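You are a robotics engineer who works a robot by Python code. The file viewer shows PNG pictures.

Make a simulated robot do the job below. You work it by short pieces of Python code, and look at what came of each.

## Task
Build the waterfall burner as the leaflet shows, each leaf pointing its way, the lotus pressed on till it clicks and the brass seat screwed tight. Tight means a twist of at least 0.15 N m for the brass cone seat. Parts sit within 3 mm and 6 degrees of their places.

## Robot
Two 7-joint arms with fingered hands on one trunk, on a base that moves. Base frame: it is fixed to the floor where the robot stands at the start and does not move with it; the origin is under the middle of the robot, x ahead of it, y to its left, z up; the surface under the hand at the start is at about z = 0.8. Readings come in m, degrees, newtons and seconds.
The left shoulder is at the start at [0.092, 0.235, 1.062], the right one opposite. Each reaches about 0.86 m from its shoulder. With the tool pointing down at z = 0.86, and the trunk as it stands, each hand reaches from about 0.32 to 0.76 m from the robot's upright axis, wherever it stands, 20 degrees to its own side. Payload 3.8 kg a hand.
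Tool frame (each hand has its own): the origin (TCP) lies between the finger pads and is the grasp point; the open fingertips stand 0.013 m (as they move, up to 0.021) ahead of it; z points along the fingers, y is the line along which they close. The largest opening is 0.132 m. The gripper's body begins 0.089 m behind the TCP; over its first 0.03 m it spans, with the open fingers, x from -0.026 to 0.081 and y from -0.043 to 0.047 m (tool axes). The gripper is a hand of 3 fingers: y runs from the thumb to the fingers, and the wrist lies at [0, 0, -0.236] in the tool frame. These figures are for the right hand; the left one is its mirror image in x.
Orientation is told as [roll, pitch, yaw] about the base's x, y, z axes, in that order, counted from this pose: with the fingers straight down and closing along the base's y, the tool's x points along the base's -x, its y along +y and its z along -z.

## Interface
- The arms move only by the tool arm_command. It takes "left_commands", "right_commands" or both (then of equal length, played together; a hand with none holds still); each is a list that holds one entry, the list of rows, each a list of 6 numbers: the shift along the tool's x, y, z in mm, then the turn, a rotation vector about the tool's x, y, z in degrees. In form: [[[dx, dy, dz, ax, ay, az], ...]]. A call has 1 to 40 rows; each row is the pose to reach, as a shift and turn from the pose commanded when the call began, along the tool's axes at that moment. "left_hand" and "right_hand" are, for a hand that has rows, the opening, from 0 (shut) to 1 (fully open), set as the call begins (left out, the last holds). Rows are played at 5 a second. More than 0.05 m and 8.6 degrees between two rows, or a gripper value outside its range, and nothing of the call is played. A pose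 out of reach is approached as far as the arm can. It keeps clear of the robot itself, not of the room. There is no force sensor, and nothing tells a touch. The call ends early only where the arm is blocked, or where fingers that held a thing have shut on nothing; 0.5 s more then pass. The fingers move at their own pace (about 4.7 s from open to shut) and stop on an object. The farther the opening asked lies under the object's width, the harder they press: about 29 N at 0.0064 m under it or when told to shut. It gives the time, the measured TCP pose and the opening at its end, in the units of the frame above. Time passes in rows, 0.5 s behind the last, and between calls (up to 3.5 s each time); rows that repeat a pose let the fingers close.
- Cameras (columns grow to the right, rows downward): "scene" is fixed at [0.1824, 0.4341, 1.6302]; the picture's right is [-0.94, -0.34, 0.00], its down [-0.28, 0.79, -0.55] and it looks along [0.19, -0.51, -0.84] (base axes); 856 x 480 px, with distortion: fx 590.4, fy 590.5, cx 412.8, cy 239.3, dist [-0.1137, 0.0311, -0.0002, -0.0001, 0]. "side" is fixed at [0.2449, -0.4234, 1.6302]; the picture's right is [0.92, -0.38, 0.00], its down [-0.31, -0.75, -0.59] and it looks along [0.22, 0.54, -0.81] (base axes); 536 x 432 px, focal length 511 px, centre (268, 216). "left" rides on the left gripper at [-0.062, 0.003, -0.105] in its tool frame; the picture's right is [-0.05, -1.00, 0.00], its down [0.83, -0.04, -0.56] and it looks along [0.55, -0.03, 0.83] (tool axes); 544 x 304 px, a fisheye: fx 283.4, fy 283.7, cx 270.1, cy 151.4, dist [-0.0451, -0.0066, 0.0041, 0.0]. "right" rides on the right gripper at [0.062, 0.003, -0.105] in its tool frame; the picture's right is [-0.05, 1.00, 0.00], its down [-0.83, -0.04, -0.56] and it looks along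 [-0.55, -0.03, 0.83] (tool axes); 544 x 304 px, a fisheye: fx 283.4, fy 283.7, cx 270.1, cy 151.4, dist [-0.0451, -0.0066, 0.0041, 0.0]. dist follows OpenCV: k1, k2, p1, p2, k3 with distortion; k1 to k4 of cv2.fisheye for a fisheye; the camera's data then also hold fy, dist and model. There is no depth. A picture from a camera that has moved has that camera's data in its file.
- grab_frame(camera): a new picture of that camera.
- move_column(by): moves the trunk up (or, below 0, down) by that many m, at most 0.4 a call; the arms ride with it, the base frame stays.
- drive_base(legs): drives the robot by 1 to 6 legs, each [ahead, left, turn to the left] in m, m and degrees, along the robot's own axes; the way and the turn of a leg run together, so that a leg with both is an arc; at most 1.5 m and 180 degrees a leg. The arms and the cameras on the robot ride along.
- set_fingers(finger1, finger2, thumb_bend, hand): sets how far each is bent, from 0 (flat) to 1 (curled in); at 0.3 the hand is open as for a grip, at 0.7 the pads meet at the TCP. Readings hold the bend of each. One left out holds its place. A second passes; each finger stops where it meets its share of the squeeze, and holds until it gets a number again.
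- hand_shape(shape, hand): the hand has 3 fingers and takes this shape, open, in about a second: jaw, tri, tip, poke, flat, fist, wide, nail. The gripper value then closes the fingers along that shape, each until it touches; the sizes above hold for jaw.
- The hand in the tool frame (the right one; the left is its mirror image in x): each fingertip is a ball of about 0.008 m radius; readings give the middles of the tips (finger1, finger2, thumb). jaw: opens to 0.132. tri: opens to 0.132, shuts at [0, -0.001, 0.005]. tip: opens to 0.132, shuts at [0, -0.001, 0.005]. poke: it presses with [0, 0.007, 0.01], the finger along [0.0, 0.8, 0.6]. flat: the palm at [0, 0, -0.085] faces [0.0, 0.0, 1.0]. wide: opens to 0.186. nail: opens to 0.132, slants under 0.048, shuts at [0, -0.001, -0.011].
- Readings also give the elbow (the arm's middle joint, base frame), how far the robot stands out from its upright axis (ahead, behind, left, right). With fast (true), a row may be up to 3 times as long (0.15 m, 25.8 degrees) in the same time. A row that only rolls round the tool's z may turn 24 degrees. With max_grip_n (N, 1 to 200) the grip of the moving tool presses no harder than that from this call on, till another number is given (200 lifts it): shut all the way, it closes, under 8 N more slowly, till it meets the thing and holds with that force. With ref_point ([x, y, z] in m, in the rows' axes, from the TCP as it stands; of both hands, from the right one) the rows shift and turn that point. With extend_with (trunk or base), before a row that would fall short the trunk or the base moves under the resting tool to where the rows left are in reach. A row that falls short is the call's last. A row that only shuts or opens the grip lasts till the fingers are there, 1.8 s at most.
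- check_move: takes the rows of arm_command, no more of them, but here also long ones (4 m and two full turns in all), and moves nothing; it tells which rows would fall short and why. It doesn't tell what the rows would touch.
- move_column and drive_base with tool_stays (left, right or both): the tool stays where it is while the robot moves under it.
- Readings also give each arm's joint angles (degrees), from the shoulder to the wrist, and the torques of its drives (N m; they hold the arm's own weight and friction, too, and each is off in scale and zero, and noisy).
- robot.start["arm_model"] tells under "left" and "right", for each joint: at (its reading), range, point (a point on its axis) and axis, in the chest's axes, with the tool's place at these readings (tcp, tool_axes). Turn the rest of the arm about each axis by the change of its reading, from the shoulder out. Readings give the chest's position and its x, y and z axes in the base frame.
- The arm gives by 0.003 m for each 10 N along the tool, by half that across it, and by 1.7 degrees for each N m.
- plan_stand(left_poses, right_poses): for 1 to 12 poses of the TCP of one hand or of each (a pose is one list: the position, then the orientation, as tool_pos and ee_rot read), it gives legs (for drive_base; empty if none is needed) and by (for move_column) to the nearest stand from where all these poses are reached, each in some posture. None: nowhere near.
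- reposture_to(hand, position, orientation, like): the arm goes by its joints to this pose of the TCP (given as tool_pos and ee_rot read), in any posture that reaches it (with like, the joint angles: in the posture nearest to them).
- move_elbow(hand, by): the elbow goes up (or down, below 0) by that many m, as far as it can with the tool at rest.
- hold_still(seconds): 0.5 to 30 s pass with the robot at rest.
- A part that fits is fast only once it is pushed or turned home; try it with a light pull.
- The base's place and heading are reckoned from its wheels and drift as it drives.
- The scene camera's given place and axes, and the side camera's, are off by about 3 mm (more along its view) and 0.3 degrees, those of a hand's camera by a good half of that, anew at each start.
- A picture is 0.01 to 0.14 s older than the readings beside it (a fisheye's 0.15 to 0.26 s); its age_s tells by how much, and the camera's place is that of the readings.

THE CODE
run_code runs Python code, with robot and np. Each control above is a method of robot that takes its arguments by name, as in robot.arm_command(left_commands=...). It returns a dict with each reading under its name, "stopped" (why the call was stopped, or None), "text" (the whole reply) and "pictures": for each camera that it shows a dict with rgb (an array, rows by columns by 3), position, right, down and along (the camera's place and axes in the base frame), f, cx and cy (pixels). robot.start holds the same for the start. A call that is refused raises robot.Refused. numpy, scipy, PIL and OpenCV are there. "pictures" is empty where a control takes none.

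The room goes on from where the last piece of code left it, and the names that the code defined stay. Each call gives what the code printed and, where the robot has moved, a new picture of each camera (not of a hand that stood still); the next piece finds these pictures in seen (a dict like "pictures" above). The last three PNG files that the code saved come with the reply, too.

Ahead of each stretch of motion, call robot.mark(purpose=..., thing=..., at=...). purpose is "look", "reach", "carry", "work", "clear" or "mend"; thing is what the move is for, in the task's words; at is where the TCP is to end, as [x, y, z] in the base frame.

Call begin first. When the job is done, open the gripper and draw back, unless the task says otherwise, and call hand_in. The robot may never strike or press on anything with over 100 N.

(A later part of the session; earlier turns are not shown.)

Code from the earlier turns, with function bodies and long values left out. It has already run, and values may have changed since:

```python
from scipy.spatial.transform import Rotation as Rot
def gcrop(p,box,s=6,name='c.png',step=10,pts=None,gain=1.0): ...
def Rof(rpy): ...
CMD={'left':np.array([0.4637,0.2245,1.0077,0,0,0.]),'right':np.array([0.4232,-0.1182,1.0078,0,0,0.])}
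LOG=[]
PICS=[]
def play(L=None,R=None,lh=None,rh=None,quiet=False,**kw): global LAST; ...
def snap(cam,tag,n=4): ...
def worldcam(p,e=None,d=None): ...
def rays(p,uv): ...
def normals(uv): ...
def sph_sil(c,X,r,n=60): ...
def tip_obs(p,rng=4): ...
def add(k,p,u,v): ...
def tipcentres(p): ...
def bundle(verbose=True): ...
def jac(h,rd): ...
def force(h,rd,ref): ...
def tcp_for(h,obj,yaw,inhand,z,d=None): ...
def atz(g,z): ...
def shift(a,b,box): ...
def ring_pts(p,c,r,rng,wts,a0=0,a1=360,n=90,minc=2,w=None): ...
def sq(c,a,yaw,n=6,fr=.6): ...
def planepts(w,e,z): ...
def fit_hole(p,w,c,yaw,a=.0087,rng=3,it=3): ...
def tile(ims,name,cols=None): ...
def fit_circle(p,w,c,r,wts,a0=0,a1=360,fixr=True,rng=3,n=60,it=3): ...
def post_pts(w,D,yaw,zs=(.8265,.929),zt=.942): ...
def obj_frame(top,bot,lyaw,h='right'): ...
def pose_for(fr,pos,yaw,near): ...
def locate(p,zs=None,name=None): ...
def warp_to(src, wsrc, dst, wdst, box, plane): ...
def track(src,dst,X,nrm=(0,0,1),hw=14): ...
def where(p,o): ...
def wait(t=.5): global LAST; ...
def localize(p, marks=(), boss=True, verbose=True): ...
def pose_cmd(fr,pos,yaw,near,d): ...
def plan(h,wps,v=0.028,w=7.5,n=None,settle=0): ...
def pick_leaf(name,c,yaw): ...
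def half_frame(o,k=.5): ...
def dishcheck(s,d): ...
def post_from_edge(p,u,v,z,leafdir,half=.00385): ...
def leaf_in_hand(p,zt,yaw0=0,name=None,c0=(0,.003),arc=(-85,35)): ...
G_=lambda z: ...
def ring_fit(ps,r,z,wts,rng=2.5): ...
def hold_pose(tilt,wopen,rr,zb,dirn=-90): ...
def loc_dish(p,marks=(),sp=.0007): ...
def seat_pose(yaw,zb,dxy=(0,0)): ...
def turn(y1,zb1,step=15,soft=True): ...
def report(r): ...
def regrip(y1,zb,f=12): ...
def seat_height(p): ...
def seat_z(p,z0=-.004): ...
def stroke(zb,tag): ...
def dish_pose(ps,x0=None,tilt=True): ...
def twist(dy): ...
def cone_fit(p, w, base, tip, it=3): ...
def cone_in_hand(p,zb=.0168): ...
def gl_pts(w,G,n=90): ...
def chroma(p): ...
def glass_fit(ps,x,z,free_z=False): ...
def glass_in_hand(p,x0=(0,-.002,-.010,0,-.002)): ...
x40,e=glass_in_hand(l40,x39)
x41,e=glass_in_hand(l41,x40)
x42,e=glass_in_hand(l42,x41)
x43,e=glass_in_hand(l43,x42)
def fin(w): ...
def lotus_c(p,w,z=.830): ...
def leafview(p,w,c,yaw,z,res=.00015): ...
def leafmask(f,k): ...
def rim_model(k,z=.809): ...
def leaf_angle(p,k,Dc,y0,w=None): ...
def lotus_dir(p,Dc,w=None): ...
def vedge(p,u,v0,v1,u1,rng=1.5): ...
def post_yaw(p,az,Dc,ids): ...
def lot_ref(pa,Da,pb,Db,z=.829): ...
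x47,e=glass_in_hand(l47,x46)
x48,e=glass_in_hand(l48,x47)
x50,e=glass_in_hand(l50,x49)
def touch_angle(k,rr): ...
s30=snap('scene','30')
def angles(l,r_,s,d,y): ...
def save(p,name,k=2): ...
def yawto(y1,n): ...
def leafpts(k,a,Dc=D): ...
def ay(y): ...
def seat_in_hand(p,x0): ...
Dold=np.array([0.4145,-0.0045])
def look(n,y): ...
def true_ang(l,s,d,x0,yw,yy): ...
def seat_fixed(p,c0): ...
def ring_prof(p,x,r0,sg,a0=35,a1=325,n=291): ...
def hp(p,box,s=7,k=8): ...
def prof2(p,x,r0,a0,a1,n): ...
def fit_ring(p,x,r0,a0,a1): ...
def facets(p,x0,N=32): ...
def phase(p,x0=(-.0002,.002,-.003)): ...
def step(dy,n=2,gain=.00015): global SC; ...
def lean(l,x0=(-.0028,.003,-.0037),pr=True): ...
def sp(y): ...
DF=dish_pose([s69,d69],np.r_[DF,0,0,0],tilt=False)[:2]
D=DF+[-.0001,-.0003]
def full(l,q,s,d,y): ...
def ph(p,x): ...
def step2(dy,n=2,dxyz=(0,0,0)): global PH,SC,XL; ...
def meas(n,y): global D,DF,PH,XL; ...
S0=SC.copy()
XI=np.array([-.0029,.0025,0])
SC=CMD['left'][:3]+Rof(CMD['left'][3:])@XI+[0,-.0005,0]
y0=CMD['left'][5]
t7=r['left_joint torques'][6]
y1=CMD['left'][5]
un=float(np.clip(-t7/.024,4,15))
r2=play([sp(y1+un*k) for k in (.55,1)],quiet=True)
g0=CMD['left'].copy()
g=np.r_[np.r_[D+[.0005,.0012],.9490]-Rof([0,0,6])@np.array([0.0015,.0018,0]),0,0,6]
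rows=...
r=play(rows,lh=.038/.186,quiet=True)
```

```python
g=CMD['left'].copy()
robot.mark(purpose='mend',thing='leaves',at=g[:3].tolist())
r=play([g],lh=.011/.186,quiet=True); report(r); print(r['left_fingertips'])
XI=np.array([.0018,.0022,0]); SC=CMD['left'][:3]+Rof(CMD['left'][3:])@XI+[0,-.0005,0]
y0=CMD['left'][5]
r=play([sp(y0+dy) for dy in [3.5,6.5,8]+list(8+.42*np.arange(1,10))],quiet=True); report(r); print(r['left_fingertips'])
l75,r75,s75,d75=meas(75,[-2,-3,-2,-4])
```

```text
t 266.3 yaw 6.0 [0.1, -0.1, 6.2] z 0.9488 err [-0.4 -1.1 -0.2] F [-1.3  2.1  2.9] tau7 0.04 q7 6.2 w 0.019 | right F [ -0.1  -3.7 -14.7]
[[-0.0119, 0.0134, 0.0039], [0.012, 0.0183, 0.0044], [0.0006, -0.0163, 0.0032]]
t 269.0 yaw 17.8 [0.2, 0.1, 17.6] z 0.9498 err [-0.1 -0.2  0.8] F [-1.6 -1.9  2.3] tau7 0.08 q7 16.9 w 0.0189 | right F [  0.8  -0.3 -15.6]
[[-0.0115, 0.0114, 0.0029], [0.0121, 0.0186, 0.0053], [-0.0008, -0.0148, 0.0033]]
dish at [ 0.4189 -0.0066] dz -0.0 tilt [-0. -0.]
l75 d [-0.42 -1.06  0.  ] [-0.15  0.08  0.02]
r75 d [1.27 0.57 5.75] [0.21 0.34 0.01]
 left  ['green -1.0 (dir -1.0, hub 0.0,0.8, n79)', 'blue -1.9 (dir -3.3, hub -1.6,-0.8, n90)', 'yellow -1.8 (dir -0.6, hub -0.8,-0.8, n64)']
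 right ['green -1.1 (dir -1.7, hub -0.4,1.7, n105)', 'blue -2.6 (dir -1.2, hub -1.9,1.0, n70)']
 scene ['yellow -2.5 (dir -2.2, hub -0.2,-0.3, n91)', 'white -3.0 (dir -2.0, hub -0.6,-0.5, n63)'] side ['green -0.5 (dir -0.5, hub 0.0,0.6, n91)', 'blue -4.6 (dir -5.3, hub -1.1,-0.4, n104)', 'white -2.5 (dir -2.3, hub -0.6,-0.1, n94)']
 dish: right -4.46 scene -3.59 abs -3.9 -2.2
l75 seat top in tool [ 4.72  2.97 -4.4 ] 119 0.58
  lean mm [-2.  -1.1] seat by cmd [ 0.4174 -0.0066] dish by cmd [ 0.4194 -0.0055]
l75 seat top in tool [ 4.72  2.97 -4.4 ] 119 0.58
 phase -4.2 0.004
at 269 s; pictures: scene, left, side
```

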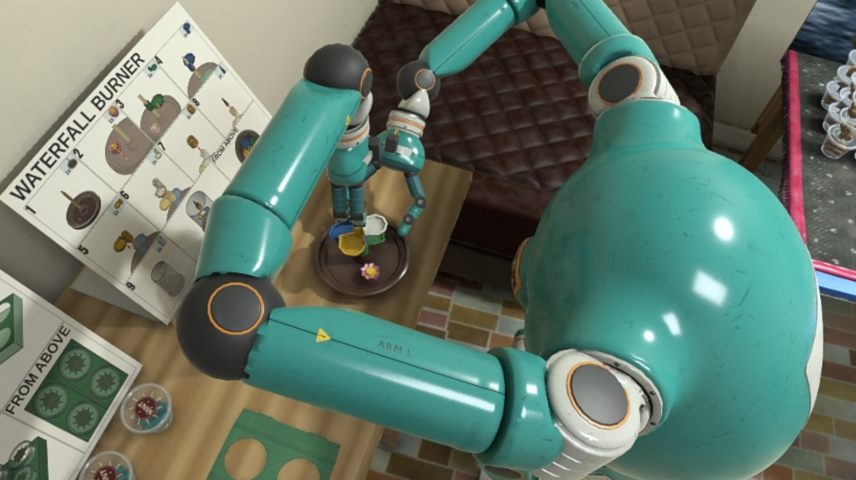

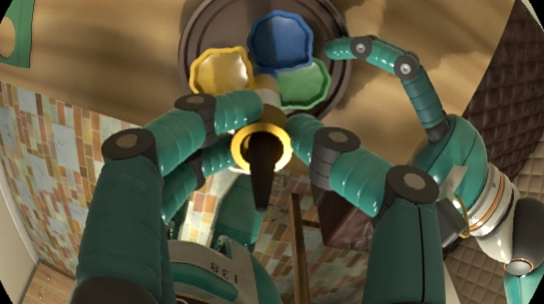

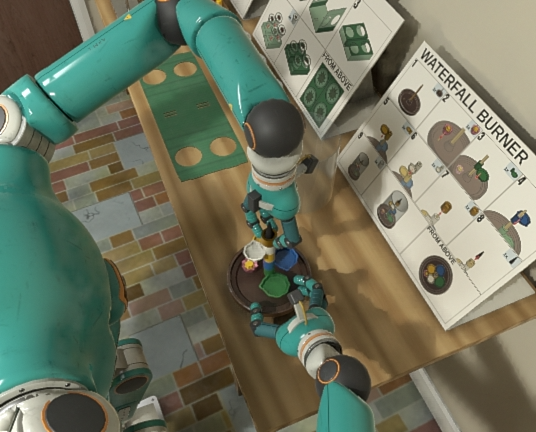

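```python
robot.mark(purpose='work',thing='brass seat',at=CMD['left'][:3].tolist())
XI=np.array([.0047,.003,0]); SC=CMD['left'][:3]+Rof(CMD['left'][3:])@XI+[.0005,.0005,0]
y0=CMD['left'][5]; rs=[]
r=play([sp(y0+dy) for dy in (-7.5,-15.8,-24)],quiet=True); rs.append(r); t7=r['left_joint torques'][6]
if t7>-.34:
    r=play([sp(y0+dy) for dy in (-29,-32)],quiet=True); rs.append(r); t7=r['left_joint torques'][6]
y1=CMD['left'][5]; un=float(np.clip(-t7/.026,3,15))
rs.append(play([sp(y1+un*k) for k in (.55,1)],quiet=True))
for r in rs: report(r); print(r['left_fingertips'])
XL=np.array([.003,.003,-.004]); l76,r76,s76,d76=meas(76,[-3,-5,-5,-6])
```

```text
t 269.9 yaw -1.5 [0.1, 0.1, -6.0] z 0.9481 err [-0.9 -2.8 -0.9] F [-2.   4.1  2.7] tau7 -0.24 q7 -5.5 w 0.0192 | right F [  1.9  -1.  -16.7]
[[-0.0125, 0.0135, 0.0048], [0.0118, 0.018, 0.0039], [-0.0008, -0.0148, 0.0033]]
t 270.9 yaw -1.5 [-0.3, -0.2, -13.5] z 0.9486 err [-1.  -2.8 -0.4] F [-1.9  5.8  2.8] tau7 -0.33 q7 -13.2 w 0.019 | right F [  2.6  -2.  -16.4]
[[-0.0125, 0.0135, 0.0048], [0.0118, 0.018, 0.0039], [-0.0008, -0.0148, 0.0033]]
t 271.8 yaw -1.5 [-0.1, -0.1, -1.7] z 0.9497 err [ 0.2 -2.7  0.7] F [-1.1  3.5  4.1] tau7 0.04 q7 -1.6 w 0.0187 | right F [  3.2  -1.7 -16.2]
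[[-0.0118, 0.0116, 0.0035], [0.0118, 0.018, 0.0039], [-0.0008, -0.0148, 0.0033]]
dish at [ 0.4198 -0.0087] dz -0.0 tilt [ 0. -0.]
l76 d [-0.31 -2.99  0.2 ] [-0.11  0.02  0.02]
r76 d [0.25 0.63 5.8 ] [0.13 0.15 0.02]
 left  ['green -5.0 (dir -4.8, hub 0.2,1.0, n88)', 'blue -6.9 (dir -8.1, hub -1.2,-0.6, n90)', 'yellow -7.8 (dir -7.6, hub -0.2,-0.6, n56)']
 right ['green -5.3 (dir -5.8, hub -0.2,1.7, n105)', 'blue -7.6 (dir -6.7, hub -2.1,0.8, n74)']
 scene ['yellow -8.5 (dir -8.1, hub -0.3,0.2, n75)', 'white -10.1 (dir -9.5, hub -0.4,-0.3, n57)'] side ['green -4.4 (dir -4.5, hub -0.0,0.7, n87)', 'blue -9.1 (dir -9.6, hub -0.8,-0.2, n80)', 'white -9.0 (dir -9.1, hub -0.3,0.1, n84)']
 dish: right -6.390000000000001 scene -6.340000000000001 abs -5.8 -5.6
l76 seat top in tool [ 3.45  2.81 -3.58] 120 0.57
  lean mm [-0.4 -0.4] seat by cmd [ 0.4197 -0.0061] dish by cmd [ 0.4201 -0.0057]
l76 seat top in tool [ 3.45  2.81 -3.58] 120 0.57
 phase -1.3 0.006
at 272 s; pictures: scene, left, side
```

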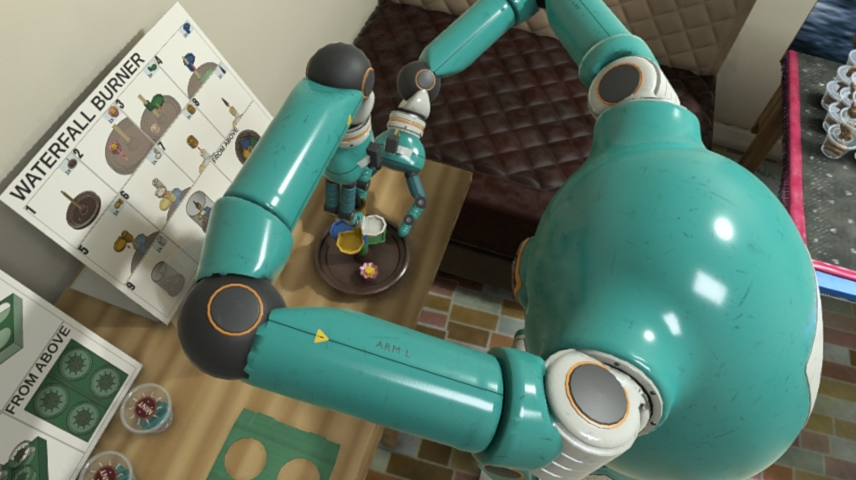

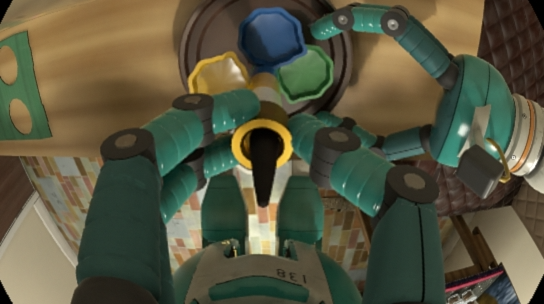

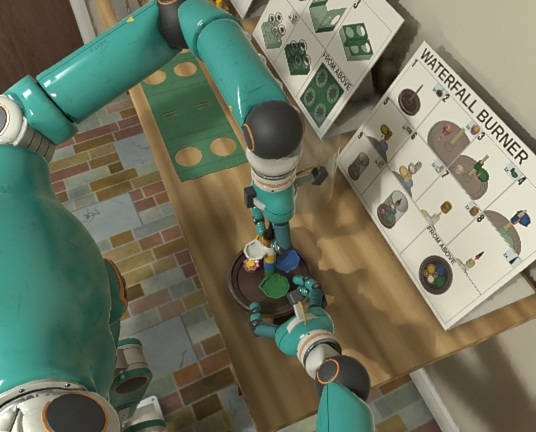

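```python
g0=CMD['left'].copy(); h0=CMD['right'].copy()
robot.mark(purpose='clear',thing='brass seat',at=[g0[0],g0[1]-.001,1.02])
r=play([g0],lh=.045/.186,quiet=True); report(r)
robot.mark(purpose='reach',thing='glass tube',at=[0.5619,0.174,0.939])
L=plan('left',[[g0[0],g0[1]-.001,1.00,0,0,1],[g0[0]+.012,g0[1]+.014,1.035,0,0,10],[.51,.11,1.04,0,0,55],[0.5619,0.174,0.995,0,0,80]],v=.018,w=6,settle=1)
R=plan('right',[h0+[0,-.004,.02,0,0,0],h0+[0,-.06,.075,0,0,0],h0+[0,-.10,.185,0,0,0]],v=.018)
print(len(L),len(R))
r=play(L,R,lh=.160/.186)
l77=snap('left','l77'); r77=snap('right','r77'); s77=snap('scene','s77'); d77=snap('side','d77')
DF=dish_pose([s77,d77],np.r_[DF,0,0,0],tilt=False)[:2]; D=DF+[-.0001,-.0003]
print(x50); x77,e=glass_in_hand(l77,x50+[0,0,.056,0,0])
print(' scene',[leaf_angle(s77,k,DF,-8) for k in (1,2,3)],'side',[leaf_angle(d77,k,DF,-8) for k in (0,1,3)]); print(lotus_dir(s77,DF),lotus_dir(d77,DF),lot_ref(s30,np.array([.4146,-.0042]),s77,DF))
gcrop(l77,(0,0,544,304),2,'a.png',step=50,pts=e)
```

```text
t 272.9 yaw -1.5 [-0.1, -0.1, -1.5] z 0.9499 err [-0.5 -0.4  0.9] F [-0.2  0.4 -0.2] tau7 0.02 q7 -1.4 w 0.0445 | right F [  2.9  -1.6 -15.8]
22 15
t 277.7 stopped None
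left cmd [ 0.5619  0.174   0.995   0.      0.     80.    ] | err mm [ 0.8 -1.2  0.9] rot [0.0, 0.0, 79.9] w 0.1586
   q [133.9, 62.7, -84.6, 83.6, -69.7, 96.7, 40.3] tau [15.65, 2.93, 5.21, -1.0, -0.03, 0.05, -0.06]
   tips [[-0.012, 0.0882, -0.0029], [0.0115, 0.0875, -0.0028], [-0.0002, -0.0899, -0.0044]] [0.17, 0.18, 0.08]
right cmd [  0.4136  -0.1627   1.018   12.3345  57.1501 -75.4104] | err mm [-0.2  0.3 -1.5] rot [12.4, 57.3, -75.3] w 0.0702
   q [83.2, 105.0, -45.2, 120.4, 156.4, -55.7, 17.0] tau [6.92, 6.77, 6.51, -0.95, 0.5, 0.31, 0.13]
   tips [[0.0114, 0.0418, 0.0052], [-0.0116, 0.0435, 0.0055], [-0.0003, -0.0439, 0.0044]] [0.49, 0.49, 0.49]
dish at [ 0.4199 -0.0087] dz -0.0 tilt [-0. -0.]
[ 0.0006 -0.0003 -0.013   0.0027 -0.0018]
l77 top [-0.67  0.25 43.89] bottom [ 1.82 -1.36] 126 93 1.47
 scene ['blue -5.2 (dir -5.0, hub -2.3,0.3, n67)', 'yellow -8.3 (dir -8.0, hub -0.2,0.0, n80)', 'white -9.4 (dir -8.8, hub -0.1,-0.4, n52)'] side ['green -3.9 (dir -4.1, hub -0.1,0.5, n98)', 'blue -9.3 (dir -10.1, hub -1.0,-0.3, n103)', 'white -9.3 (dir -9.3, hub -0.2,0.0, n89)']
(np.float64(-5.9), np.float64(40.6)) (np.float64(-5.7), np.float64(41.0)) (np.float64(-5.96), np.float64(-0.24), np.float64(0.92))
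at 278 s; pictures: scene, right, left, side, a.png
```

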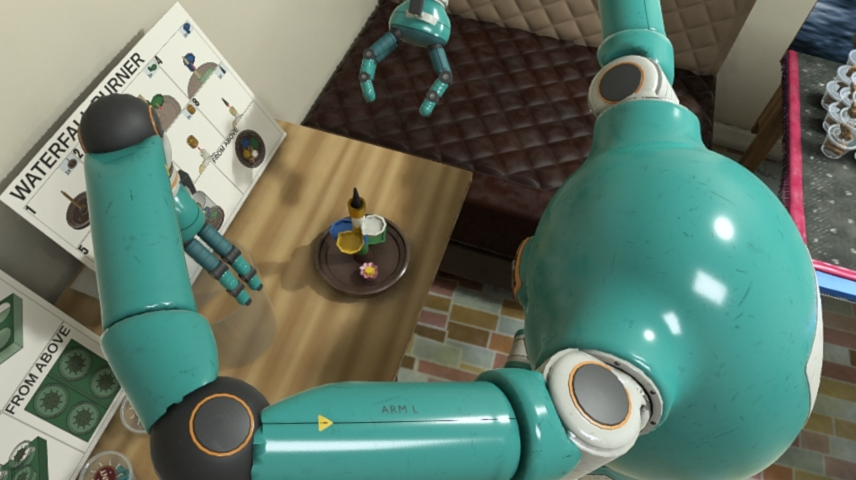

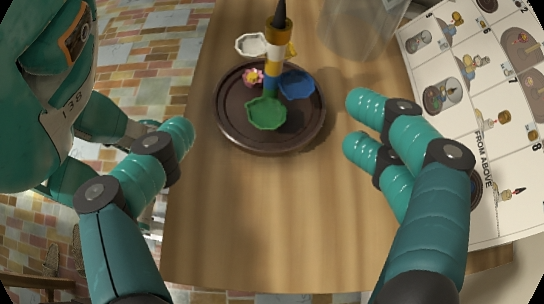

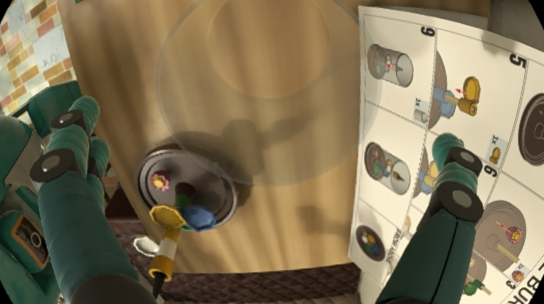

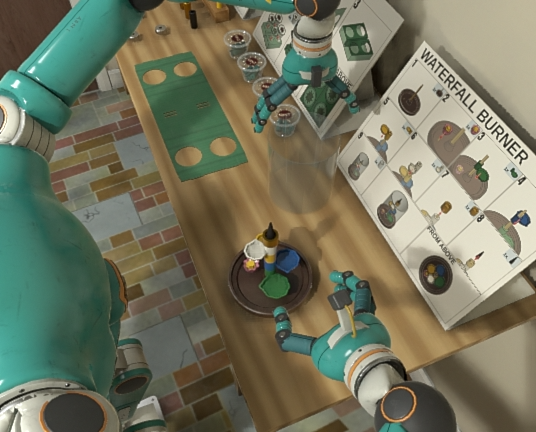

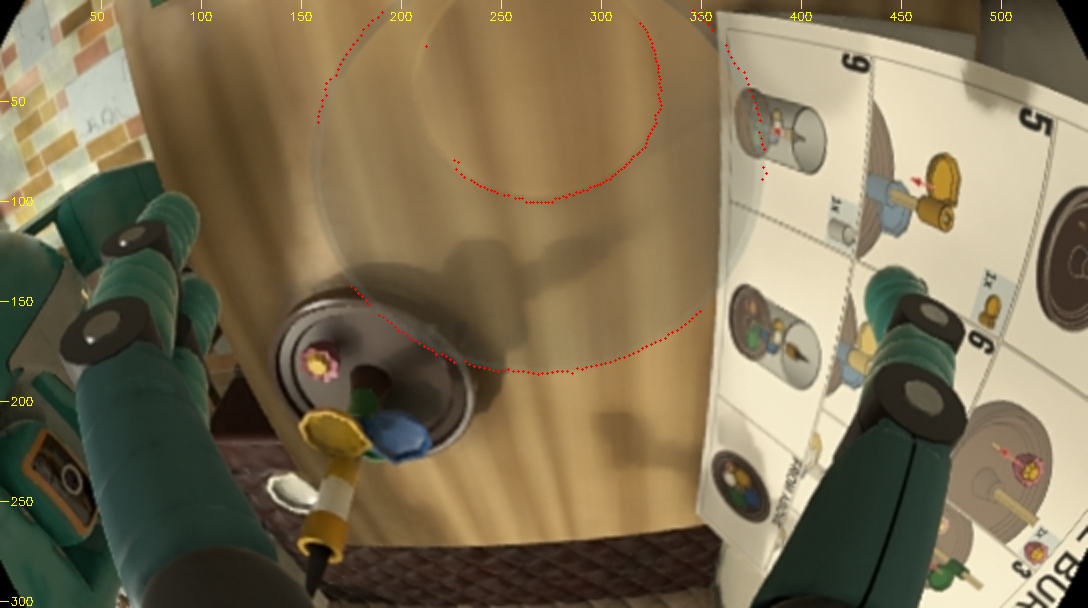

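```python
g=np.array([0.5619,0.1742,0.939,0,0,80.])
r=play(plan('left',[g],v=.015),quiet=True)
l78=snap('left','l78'); x78,e=glass_in_hand(l78,x50)
if np.abs(x78[:2]).max()<.003:
    r=play([g],lh=0,max_grip_n=20)
    l79=snap('left','l79'); x79,e=glass_in_hand(l79,x78)
print([np.round(x*1000,1) for x in (x40,x41,x42,x43,x47,x48)])
for rd,c in LOG:
    if 170<rd['time']<208: print(rd['time'],np.round(c['left'],4),rd['left_tool_pos'],rd['left_width'])
```

```text
l78 top [ 0.49 -0.25 -9.53] bottom [ 3.17 -1.85] 136 96 1.06
t 281.1 stopped None
left cmd [ 0.5619  0.1742  0.939   0.      0.     80.    ] | err mm [-0.1 -0.3  2.9] rot [-0.1, 0.0, 79.8] w 0.1319
   q [128.6, 63.5, -85.5, 88.2, -72.9, 90.8, 42.1] tau [15.01, 2.64, 4.25, -0.28, 0.24, 0.09, -0.01]
   tips [[-0.0121, 0.074, 0.0051], [0.0121, 0.0735, 0.0051], [0.0003, -0.075, 0.004]] [0.3, 0.3, 0.3]
l79 top [  0.13   0.05 -10.43] bottom [ 2.43 -1.46] 130 94 1.23
[array([ -0.5,  -0.4, -10.6,  -0.3,  -0. ]), array([ -0.3,  -0.3, -10.4,  -0.1,  -0.1]), array([ -0.6,   0.1, -11. ,  -0.9,   1.1]), array([ -0.7,  -0. , -11.1,  -0.5,   0.6]), array([ -0.3,  -0.1, -11.9,  -0.2,   0.5]), array([ -0.6,  -0.1, -12. ,  -0.1,   0.9])]
173.3 [ 0.5618  0.1737  0.995   0.      0.     80.    ] [0.5621, 0.1736, 0.9956] 0.1309
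175.8 [ 0.5619  0.174   0.939   0.      0.     80.    ] [0.5609, 0.173, 0.9393] 0.1465
177.3 [ 0.5619  0.174   0.939   0.      0.     80.    ] [0.5618, 0.1723, 0.9413] 0.1294
178.7 [ 0.5619  0.174   0.95    0.      0.     80.    ] [0.5618, 0.1724, 0.9499] 0.1292
185.6 [ 0.4145 -0.004   0.972   0.      0.     80.    ] [0.4155, -0.0052, 0.9714] 0.1292
187.3 [ 0.414  -0.0024  0.9545  0.      0.     80.    ] [0.4144, -0.0038, 0.9566] 0.1292
189.0 [ 0.414  -0.0024  0.9545  0.      0.     80.    ] [0.4144, -0.0035, 0.9553] 0.1665
192.2 [ 0.44  0.2   1.05  0.    0.   80.  ] [0.4397, 0.1999, 1.0493] 0.167
195.3 [ 0.4142 -0.0026  0.9553  0.      0.     80.    ] [0.4139, -0.0025, 0.9548] 0.1532
196.9 [ 0.4142 -0.0026  0.9553  0.      0.     80.    ] [0.4153, -0.0032, 0.9566] 0.1277
198.2 [ 0.4142 -0.0026  0.9713  0.      0.     80.    ] [0.4147, -0.0038, 0.9708] 0.1277
204.6 [ 0.5619  0.174   0.9383  0.      0.     80.    ] [0.5619, 0.1738, 0.9412] 0.1277
205.9 [ 0.5619  0.174   0.9383  0.      0.     80.    ] [0.5624, 0.1735, 0.9389] 0.1582
206.9 [ 0.5619  0.174   0.9783  0.      0.     80.    ] [0.5603, 0.1734, 0.9795] 0.1609
at 281 s; pictures: scene, left, side
```

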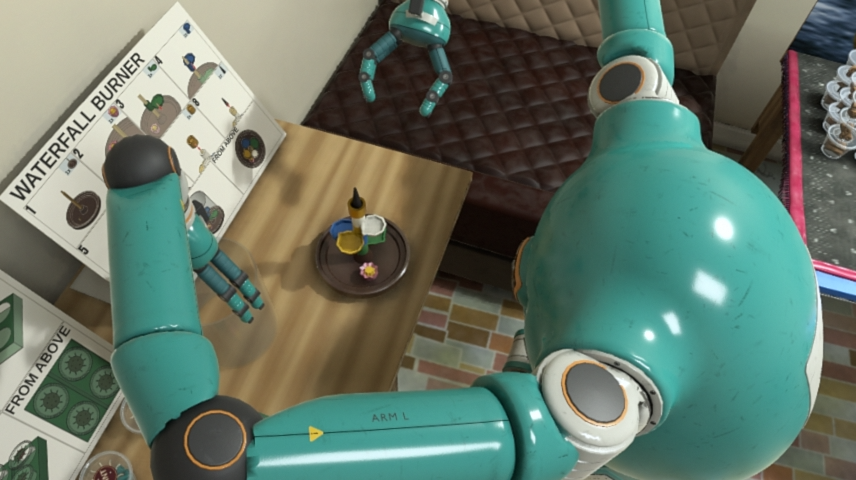

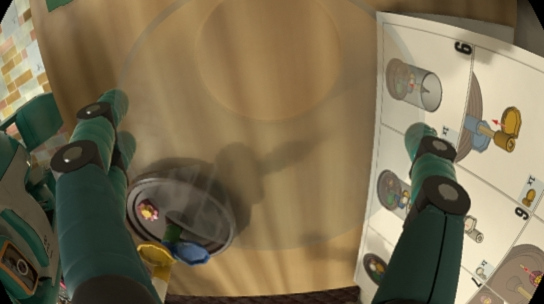

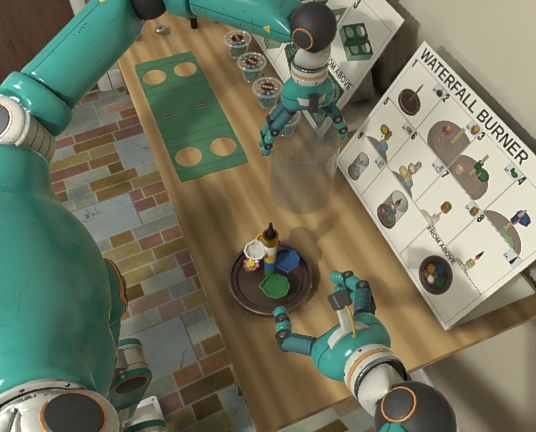

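```python
tgt=D+[-.0005,.0021]; print(tgt)
robot.mark(purpose='carry',thing='glass tube',at=[*tgt,.9545])
W=[[.5619,.1742,.965],[.557,.168,1.03],[.522,.122,1.135],[.462,.045,1.152],[*tgt,1.115],[*tgt,.972]]
L=plan('left',[list(w)+[0,0,80] for w in W],v=.021,settle=1); print(len(L))
r=play(L)
l80=snap('left','l80'); r80=snap('right','r80'); s80=snap('scene','s80'); d80=snap('side','d80')
x80,e=glass_in_hand(l80,x42); e2=loc_dish(l80,[],.002)
g=CMD['left']; R_=Rot.from_rotvec(l80['d'][3:]).as_matrix()@Rof(g[3:])
print('top-D',np.round((g[:3]+l80['d'][:3]+R_@x80[:3]-[*D,0])*1000,1),'bottom-D',np.round((g[:3]+l80['d'][:3]+R_@np.r_[x80[3:],x80[2]+.1504]-[*D,0])*1000,1))
old=[p for p in PICS if p['cam']=='left' and abs(p['rd']['time']-185.6)<.2][0]
tile([gcrop(old,(190,0,350,140),5,None,gain=1.3),gcrop(l80,(190,0,350,140),5,None,gain=1.3,pts=e)],'a.png')
```

```text
[ 0.4193 -0.0069]
30
t 287.3 stopped None
left cmd [ 0.4193 -0.0069  0.972   0.      0.     80.    ] | err mm [-0.3 -0.9  0.6] rot [0.1, 0.0, 79.8] w 0.1305
   q [141.3, 46.2, -83.9, 103.7, -63.9, 86.4, 76.3] tau [15.53, 3.51, 5.73, -1.92, -0.02, -0.04, 0.01]
   tips [[-0.0123, 0.0733, 0.0059], [0.0122, 0.0729, 0.0051], [0.0009, -0.0753, 0.0031]] [0.31, 0.31, 0.31]
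l80 top [  0.04  -0.74 -10.05] bottom [-0.18 -1.15] 128 92 0.56
l80 d [ 0.28 -1.59  1.06] [-0.09  0.11 -0.03]
top-D [  0.5   0.4 983.1] bottom-D [  0.7   0.3 832.7]
at 287 s; pictures: scene, left, side, a.png
```

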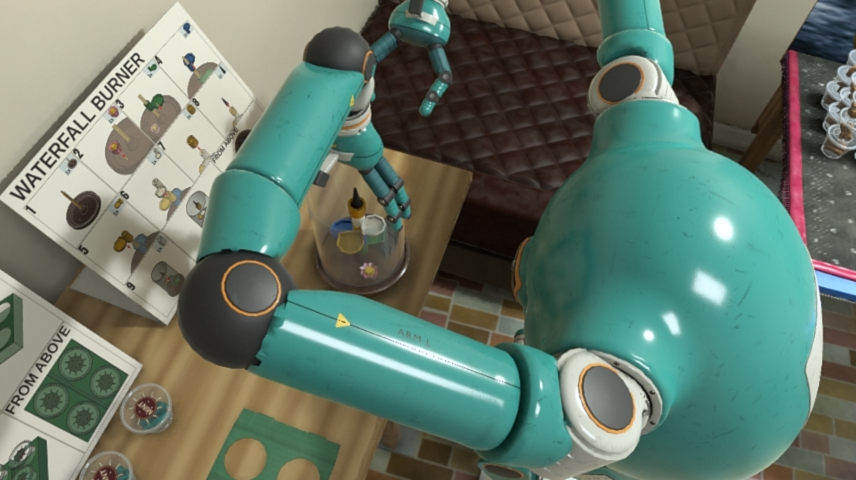

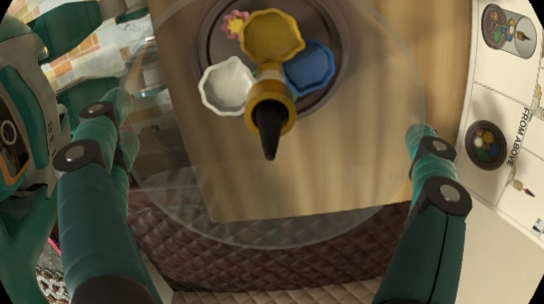

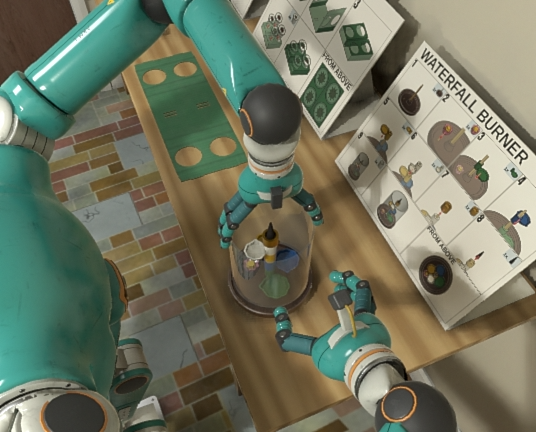

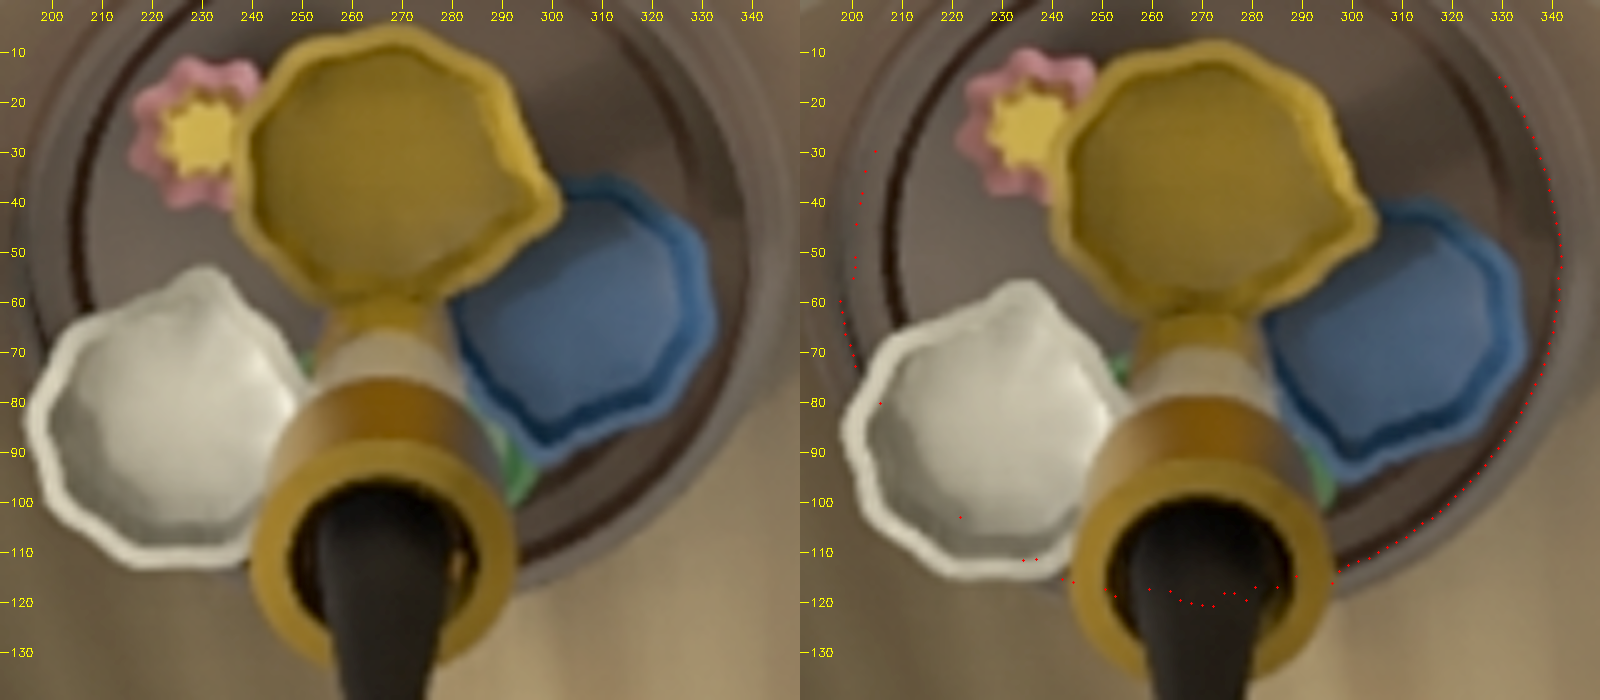

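```python
print([leaf_angle(l80,k,D,-8) for k in (1,2,3)])
Dn=D.copy(); D=Dold.copy(); loc_dish(old,[],.002); print('before mend',[leaf_angle(old,k,D,-7) for k in (1,2,3)]); D=Dn
print('dish turned since',lot_ref(old,Dold,l80,D))
g=CMD['left'].copy(); g[:2]+=[-.0006,-.0003]; g[2]=.9545
r=play(plan('left',[g],v=.004,settle=1)); print('F',force('left',r,l80['rd'])[0])
l81=snap('left','l81'); x81,e=glass_in_hand(l81,x80); loc_dish(l81,[],.002)
R_=Rot.from_rotvec(l81['d'][3:]).as_matrix()@Rof(g[3:])
print('top-D',np.round((g[:3]+l81['d'][:3]+R_@x81[:3]-[*D,0])*1000,1),'bottom-D',np.round((g[:3]+l81['d'][:3]+R_@np.r_[x81[3:],x81[2]+.1504]-[*D,0])*1000,1))
```

```text
['blue -7.8 (dir -8.4, hub -1.0,-0.3, n88)', 'yellow -7.8 (dir -8.1, hub 0.1,-0.7, n89)', 'white -9.1 (dir -9.2, hub 0.0,0.0, n104)']
glass_over d [ 1.45 -2.22  0.46] [-0.18  0.04 -0.02]
before mend ['blue -4.6 (dir -5.7, hub -1.1,-0.6, n86)', 'yellow -7.2 (dir -7.6, hub 0.2,-0.5, n86)', 'white -8.5 (dir -8.6, hub 0.2,0.0, n103)']
dish turned since (np.float64(-6.41), np.float64(-0.31), np.float64(0.86))
t 289.0 stopped None
left cmd [ 0.4187 -0.0072  0.9545  0.      0.     80.    ] | err mm [ 0.7 -0.   3. ] rot [0.0, 0.1, 79.8] w 0.1304
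   q [139.9, 46.0, -84.6, 105.0, -65.5, 84.8, 77.2] tau [13.69, 2.62, 4.33, -0.92, 0.42, -0.4, 0.03]
   tips [[-0.0115, 0.0715, 0.0052], [0.0122, 0.0729, 0.0051], [-0.0004, -0.0763, 0.0028]] [0.31, 0.31, 0.31]
F [-1.7 -1.5 -5.3]
l81 top [ -0.13  -0.81 -10.31] bottom [-0.19 -1.33] 134 56 0.57
l81 d [ 0.46 -1.38  2.76] [-0.12  0.06 -0.02]
top-D [  0.2   0.4 967.6] bottom-D [  0.5   0.1 817.2]
at 289 s; pictures: scene, left, side
```

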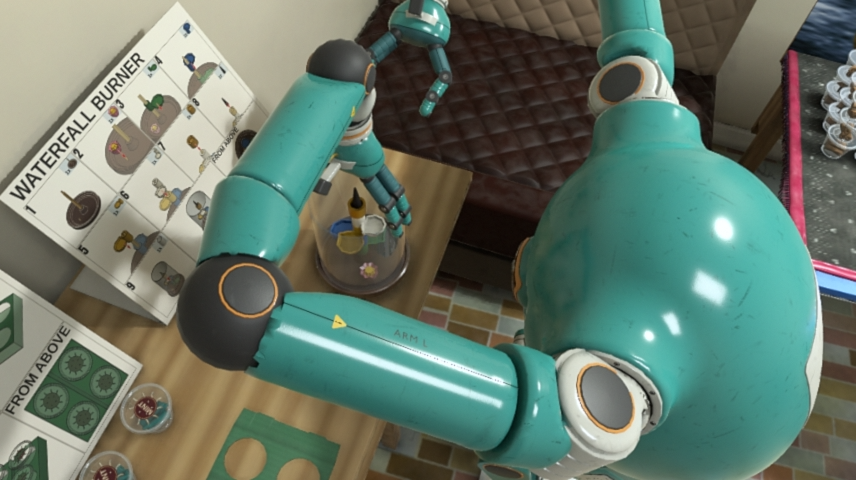

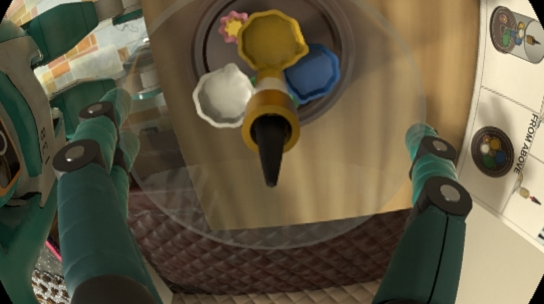

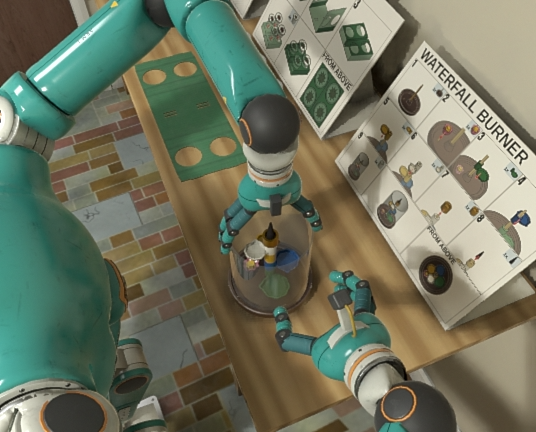

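```python
g=CMD['left'].copy()
robot.mark(purpose='clear',thing='glass tube',at=[.44,.20,1.05])
r=play([g],lh=.165/.186,quiet=True); print(r['left_width'])
l82=snap('left','l82'); x82,e=glass_in_hand(l82,x81+[0,0,-.001,0,0]); loc_dish(l82,[],.002)
R_=Rot.from_rotvec(l82['d'][3:]).as_matrix()@Rof(g[3:])
print('top-D',np.round((g[:3]+l82['d'][:3]+R_@x82[:3]-[*D,0])*1000,1),'bottom-D',np.round((g[:3]+l82['d'][:3]+R_@np.r_[x82[3:],x82[2]+.1504]-[*D,0])*1000,1))
print([leaf_angle(l82,k,D,-8) for k in (1,2,3)])
if r['left_width']>.15:
    r=play(plan('left',[[g[0],g[1],1.01,0,0,80],[g[0]+.003,g[1]+.03,1.04,0,0,80],[.44,.20,1.05,0,0,80]],v=.021,settle=1))
    l83=snap('left','l83'); r83=snap('right','r83'); s83=snap('scene','s83'); d83=snap('side','d83')
    dish_pose([s83,d83],np.r_[DF,0,0,0],tilt=False)
    tile([gcrop(s83,(290,140,430,305),5,None,pts=fin(worldcam(s83))),gcrop(d83,(205,170,345,335),5,None,pts=fin(worldcam(d83)))],'a.png')
    tile([gcrop(l80,(190,0,350,140),5,None,gain=1.3),gcrop(l80,(455,110,520,180),10,None,gain=1.3),gcrop(r83,(200,0,340,160),4,None,gain=1.3)],'b.png')
    tile([PICS[0]['rgb'],s83['rgb'],PICS[1]['rgb'],d83['rgb']],'c.png',2)
```

```text
0.1635
l82 top [ -0.96  -1.4  -13.58] bottom [-0.67 -1.79] 132 62 0.59
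l82 d [-0.16 -2.21 -0.65] [-0.04  0.14 -0.02]
top-D [  0.3   0.3 967.4] bottom-D [  0.3  -0.2 817. ]
['blue -7.4 (dir -8.3, hub -1.0,-0.4, n88)', 'yellow -7.8 (dir -8.1, hub 0.1,-0.7, n93)', 'white -9.0 (dir -8.9, hub 0.0,-0.0, n100)']
t 293.9 stopped None
left cmd [ 0.44  0.2   1.05  0.    0.   80.  ] | err mm [0.2 0.1 0.2] rot [0.1, 0.0, 79.8] w 0.1626
   q [140.9, 78.5, -79.5, 108.4, -60.1, 101.7, 53.4] tau [12.05, -0.15, 4.46, -2.18, -0.07, 0.07, 0.05]
   tips [[-0.0123, 0.09, -0.0054], [0.0118, 0.0898, -0.0051], [0.0005, -0.0923, -0.0067]] [0.15, 0.15, 0.05]
dish at [ 0.4201 -0.0085] dz 0.0 tilt [-0.  0.]
at 294 s; pictures: scene, left, side, a.png, c.png
```

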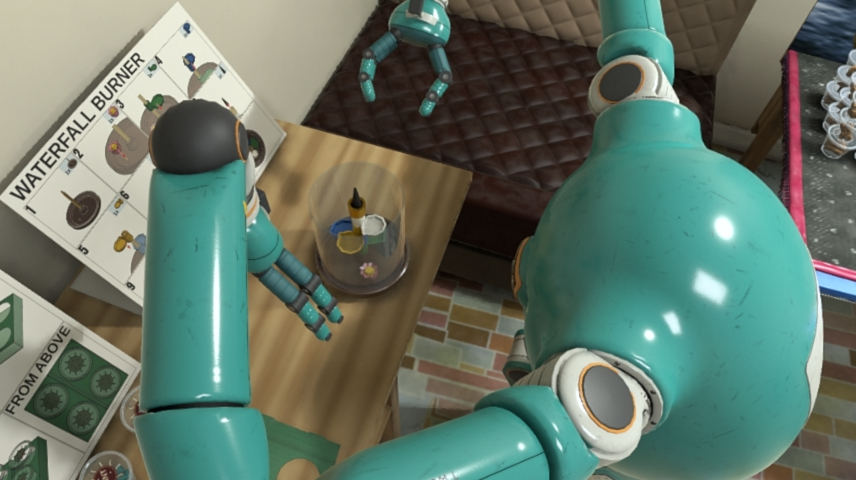

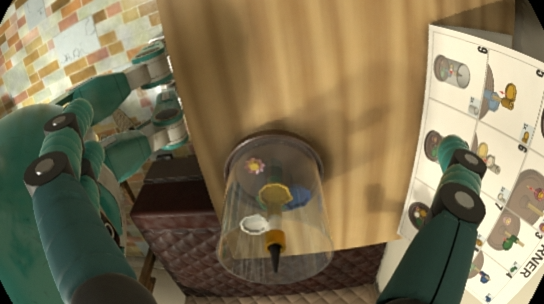

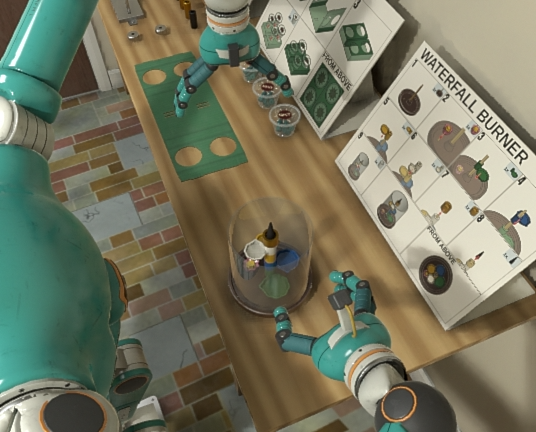

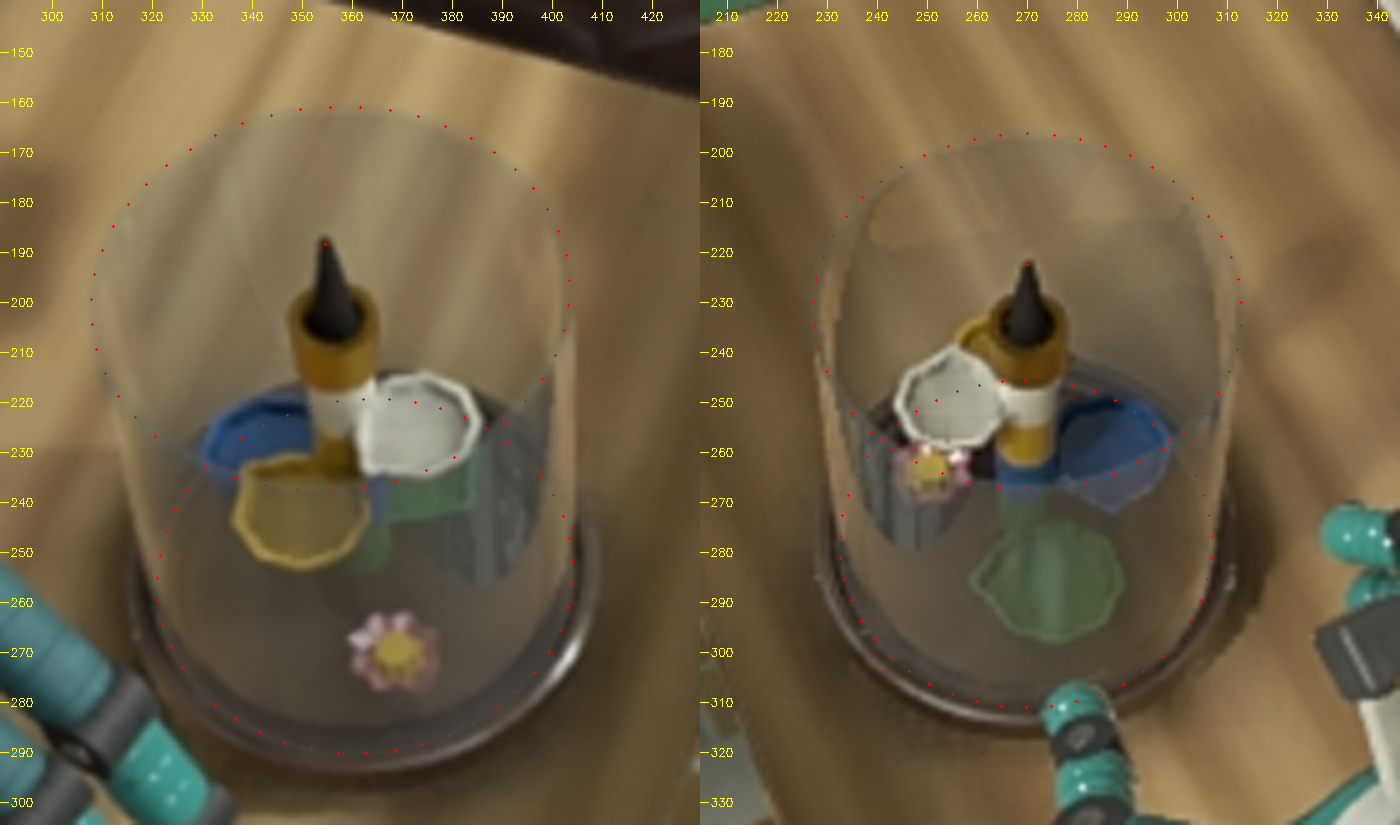

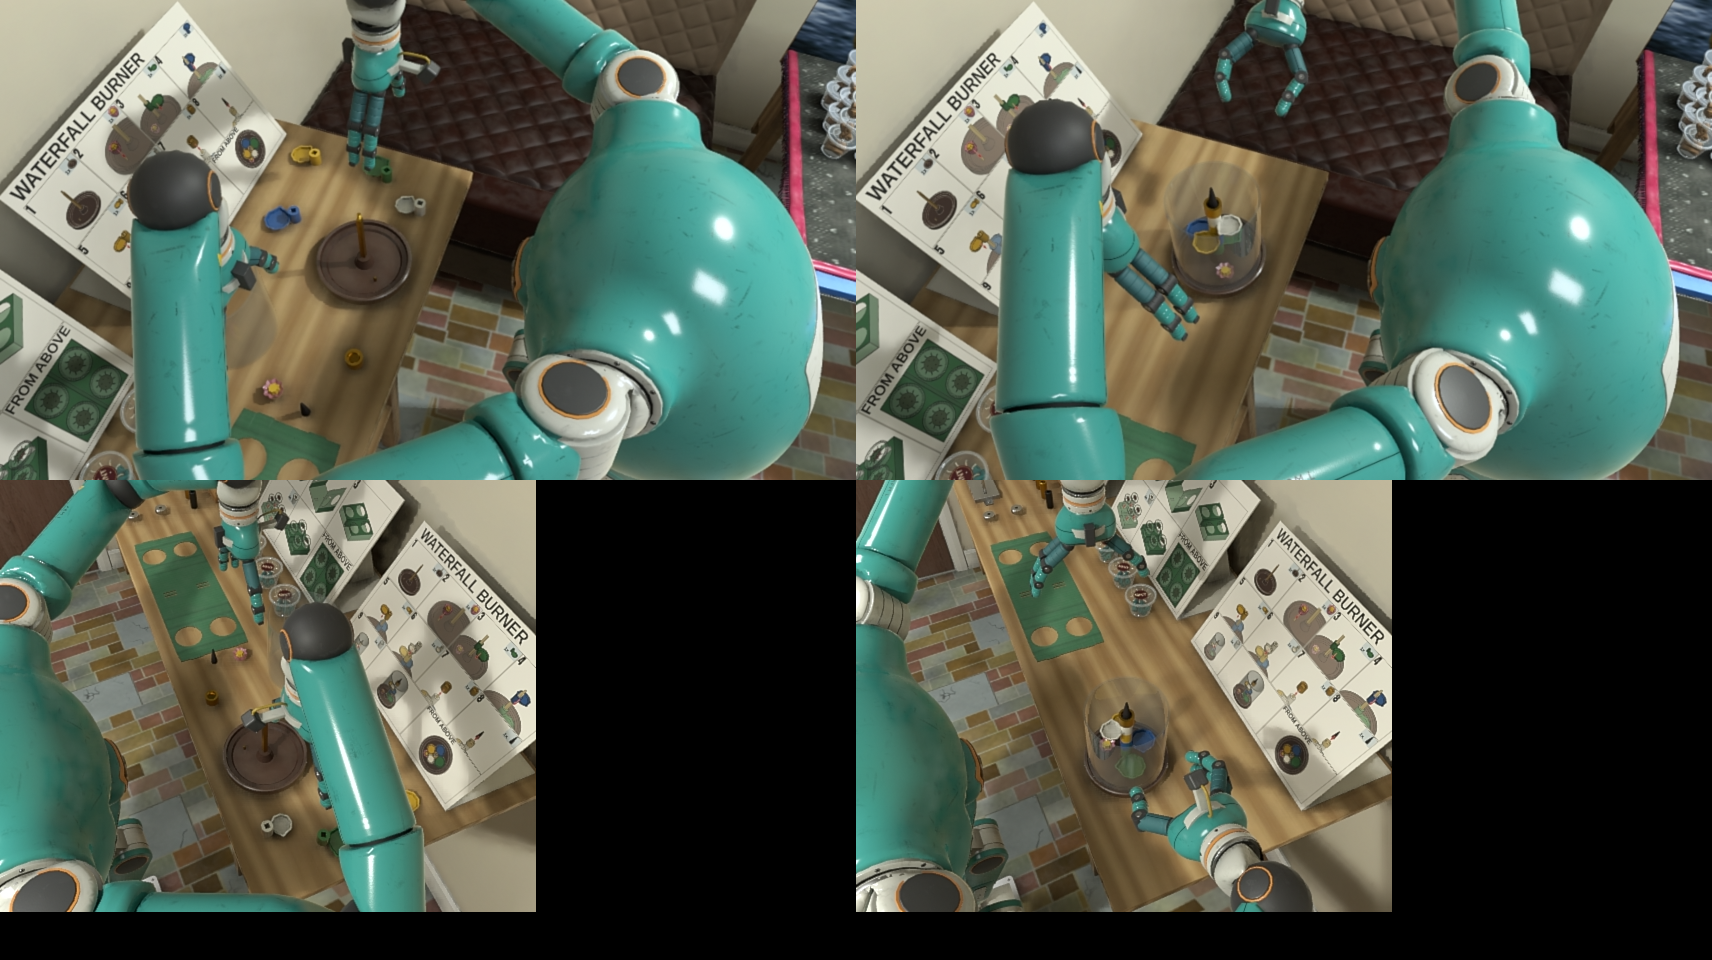

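```python
tile([gcrop(l82,(190,0,350,150),4,None,gain=1.3),gcrop(l82,(460,115,525,185),9,None,gain=1.4),gcrop(l83,(225,130,335,280),4,None,gain=1.3)],'final.png')
dish_pose([PICS[0],PICS[1]],np.r_[.411,-.001,0,0,0],tilt=False)
```

```text
dish at [0.4134 0.001 ] dz -0.0 tilt [-0.  0.]
at 294 s; pictures: final.png
```

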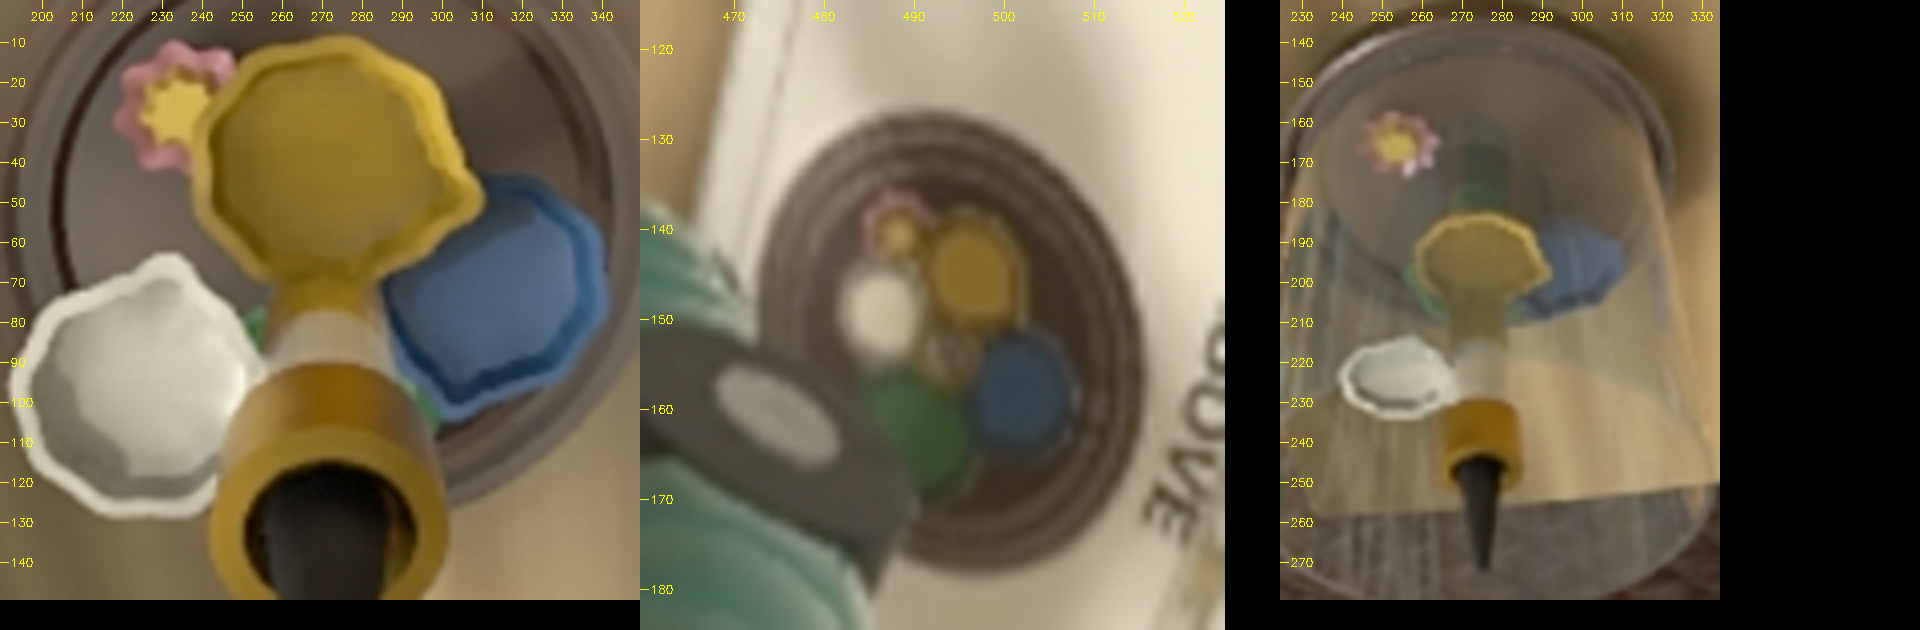

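Request:
hand_in()

```text
Handed in.
```

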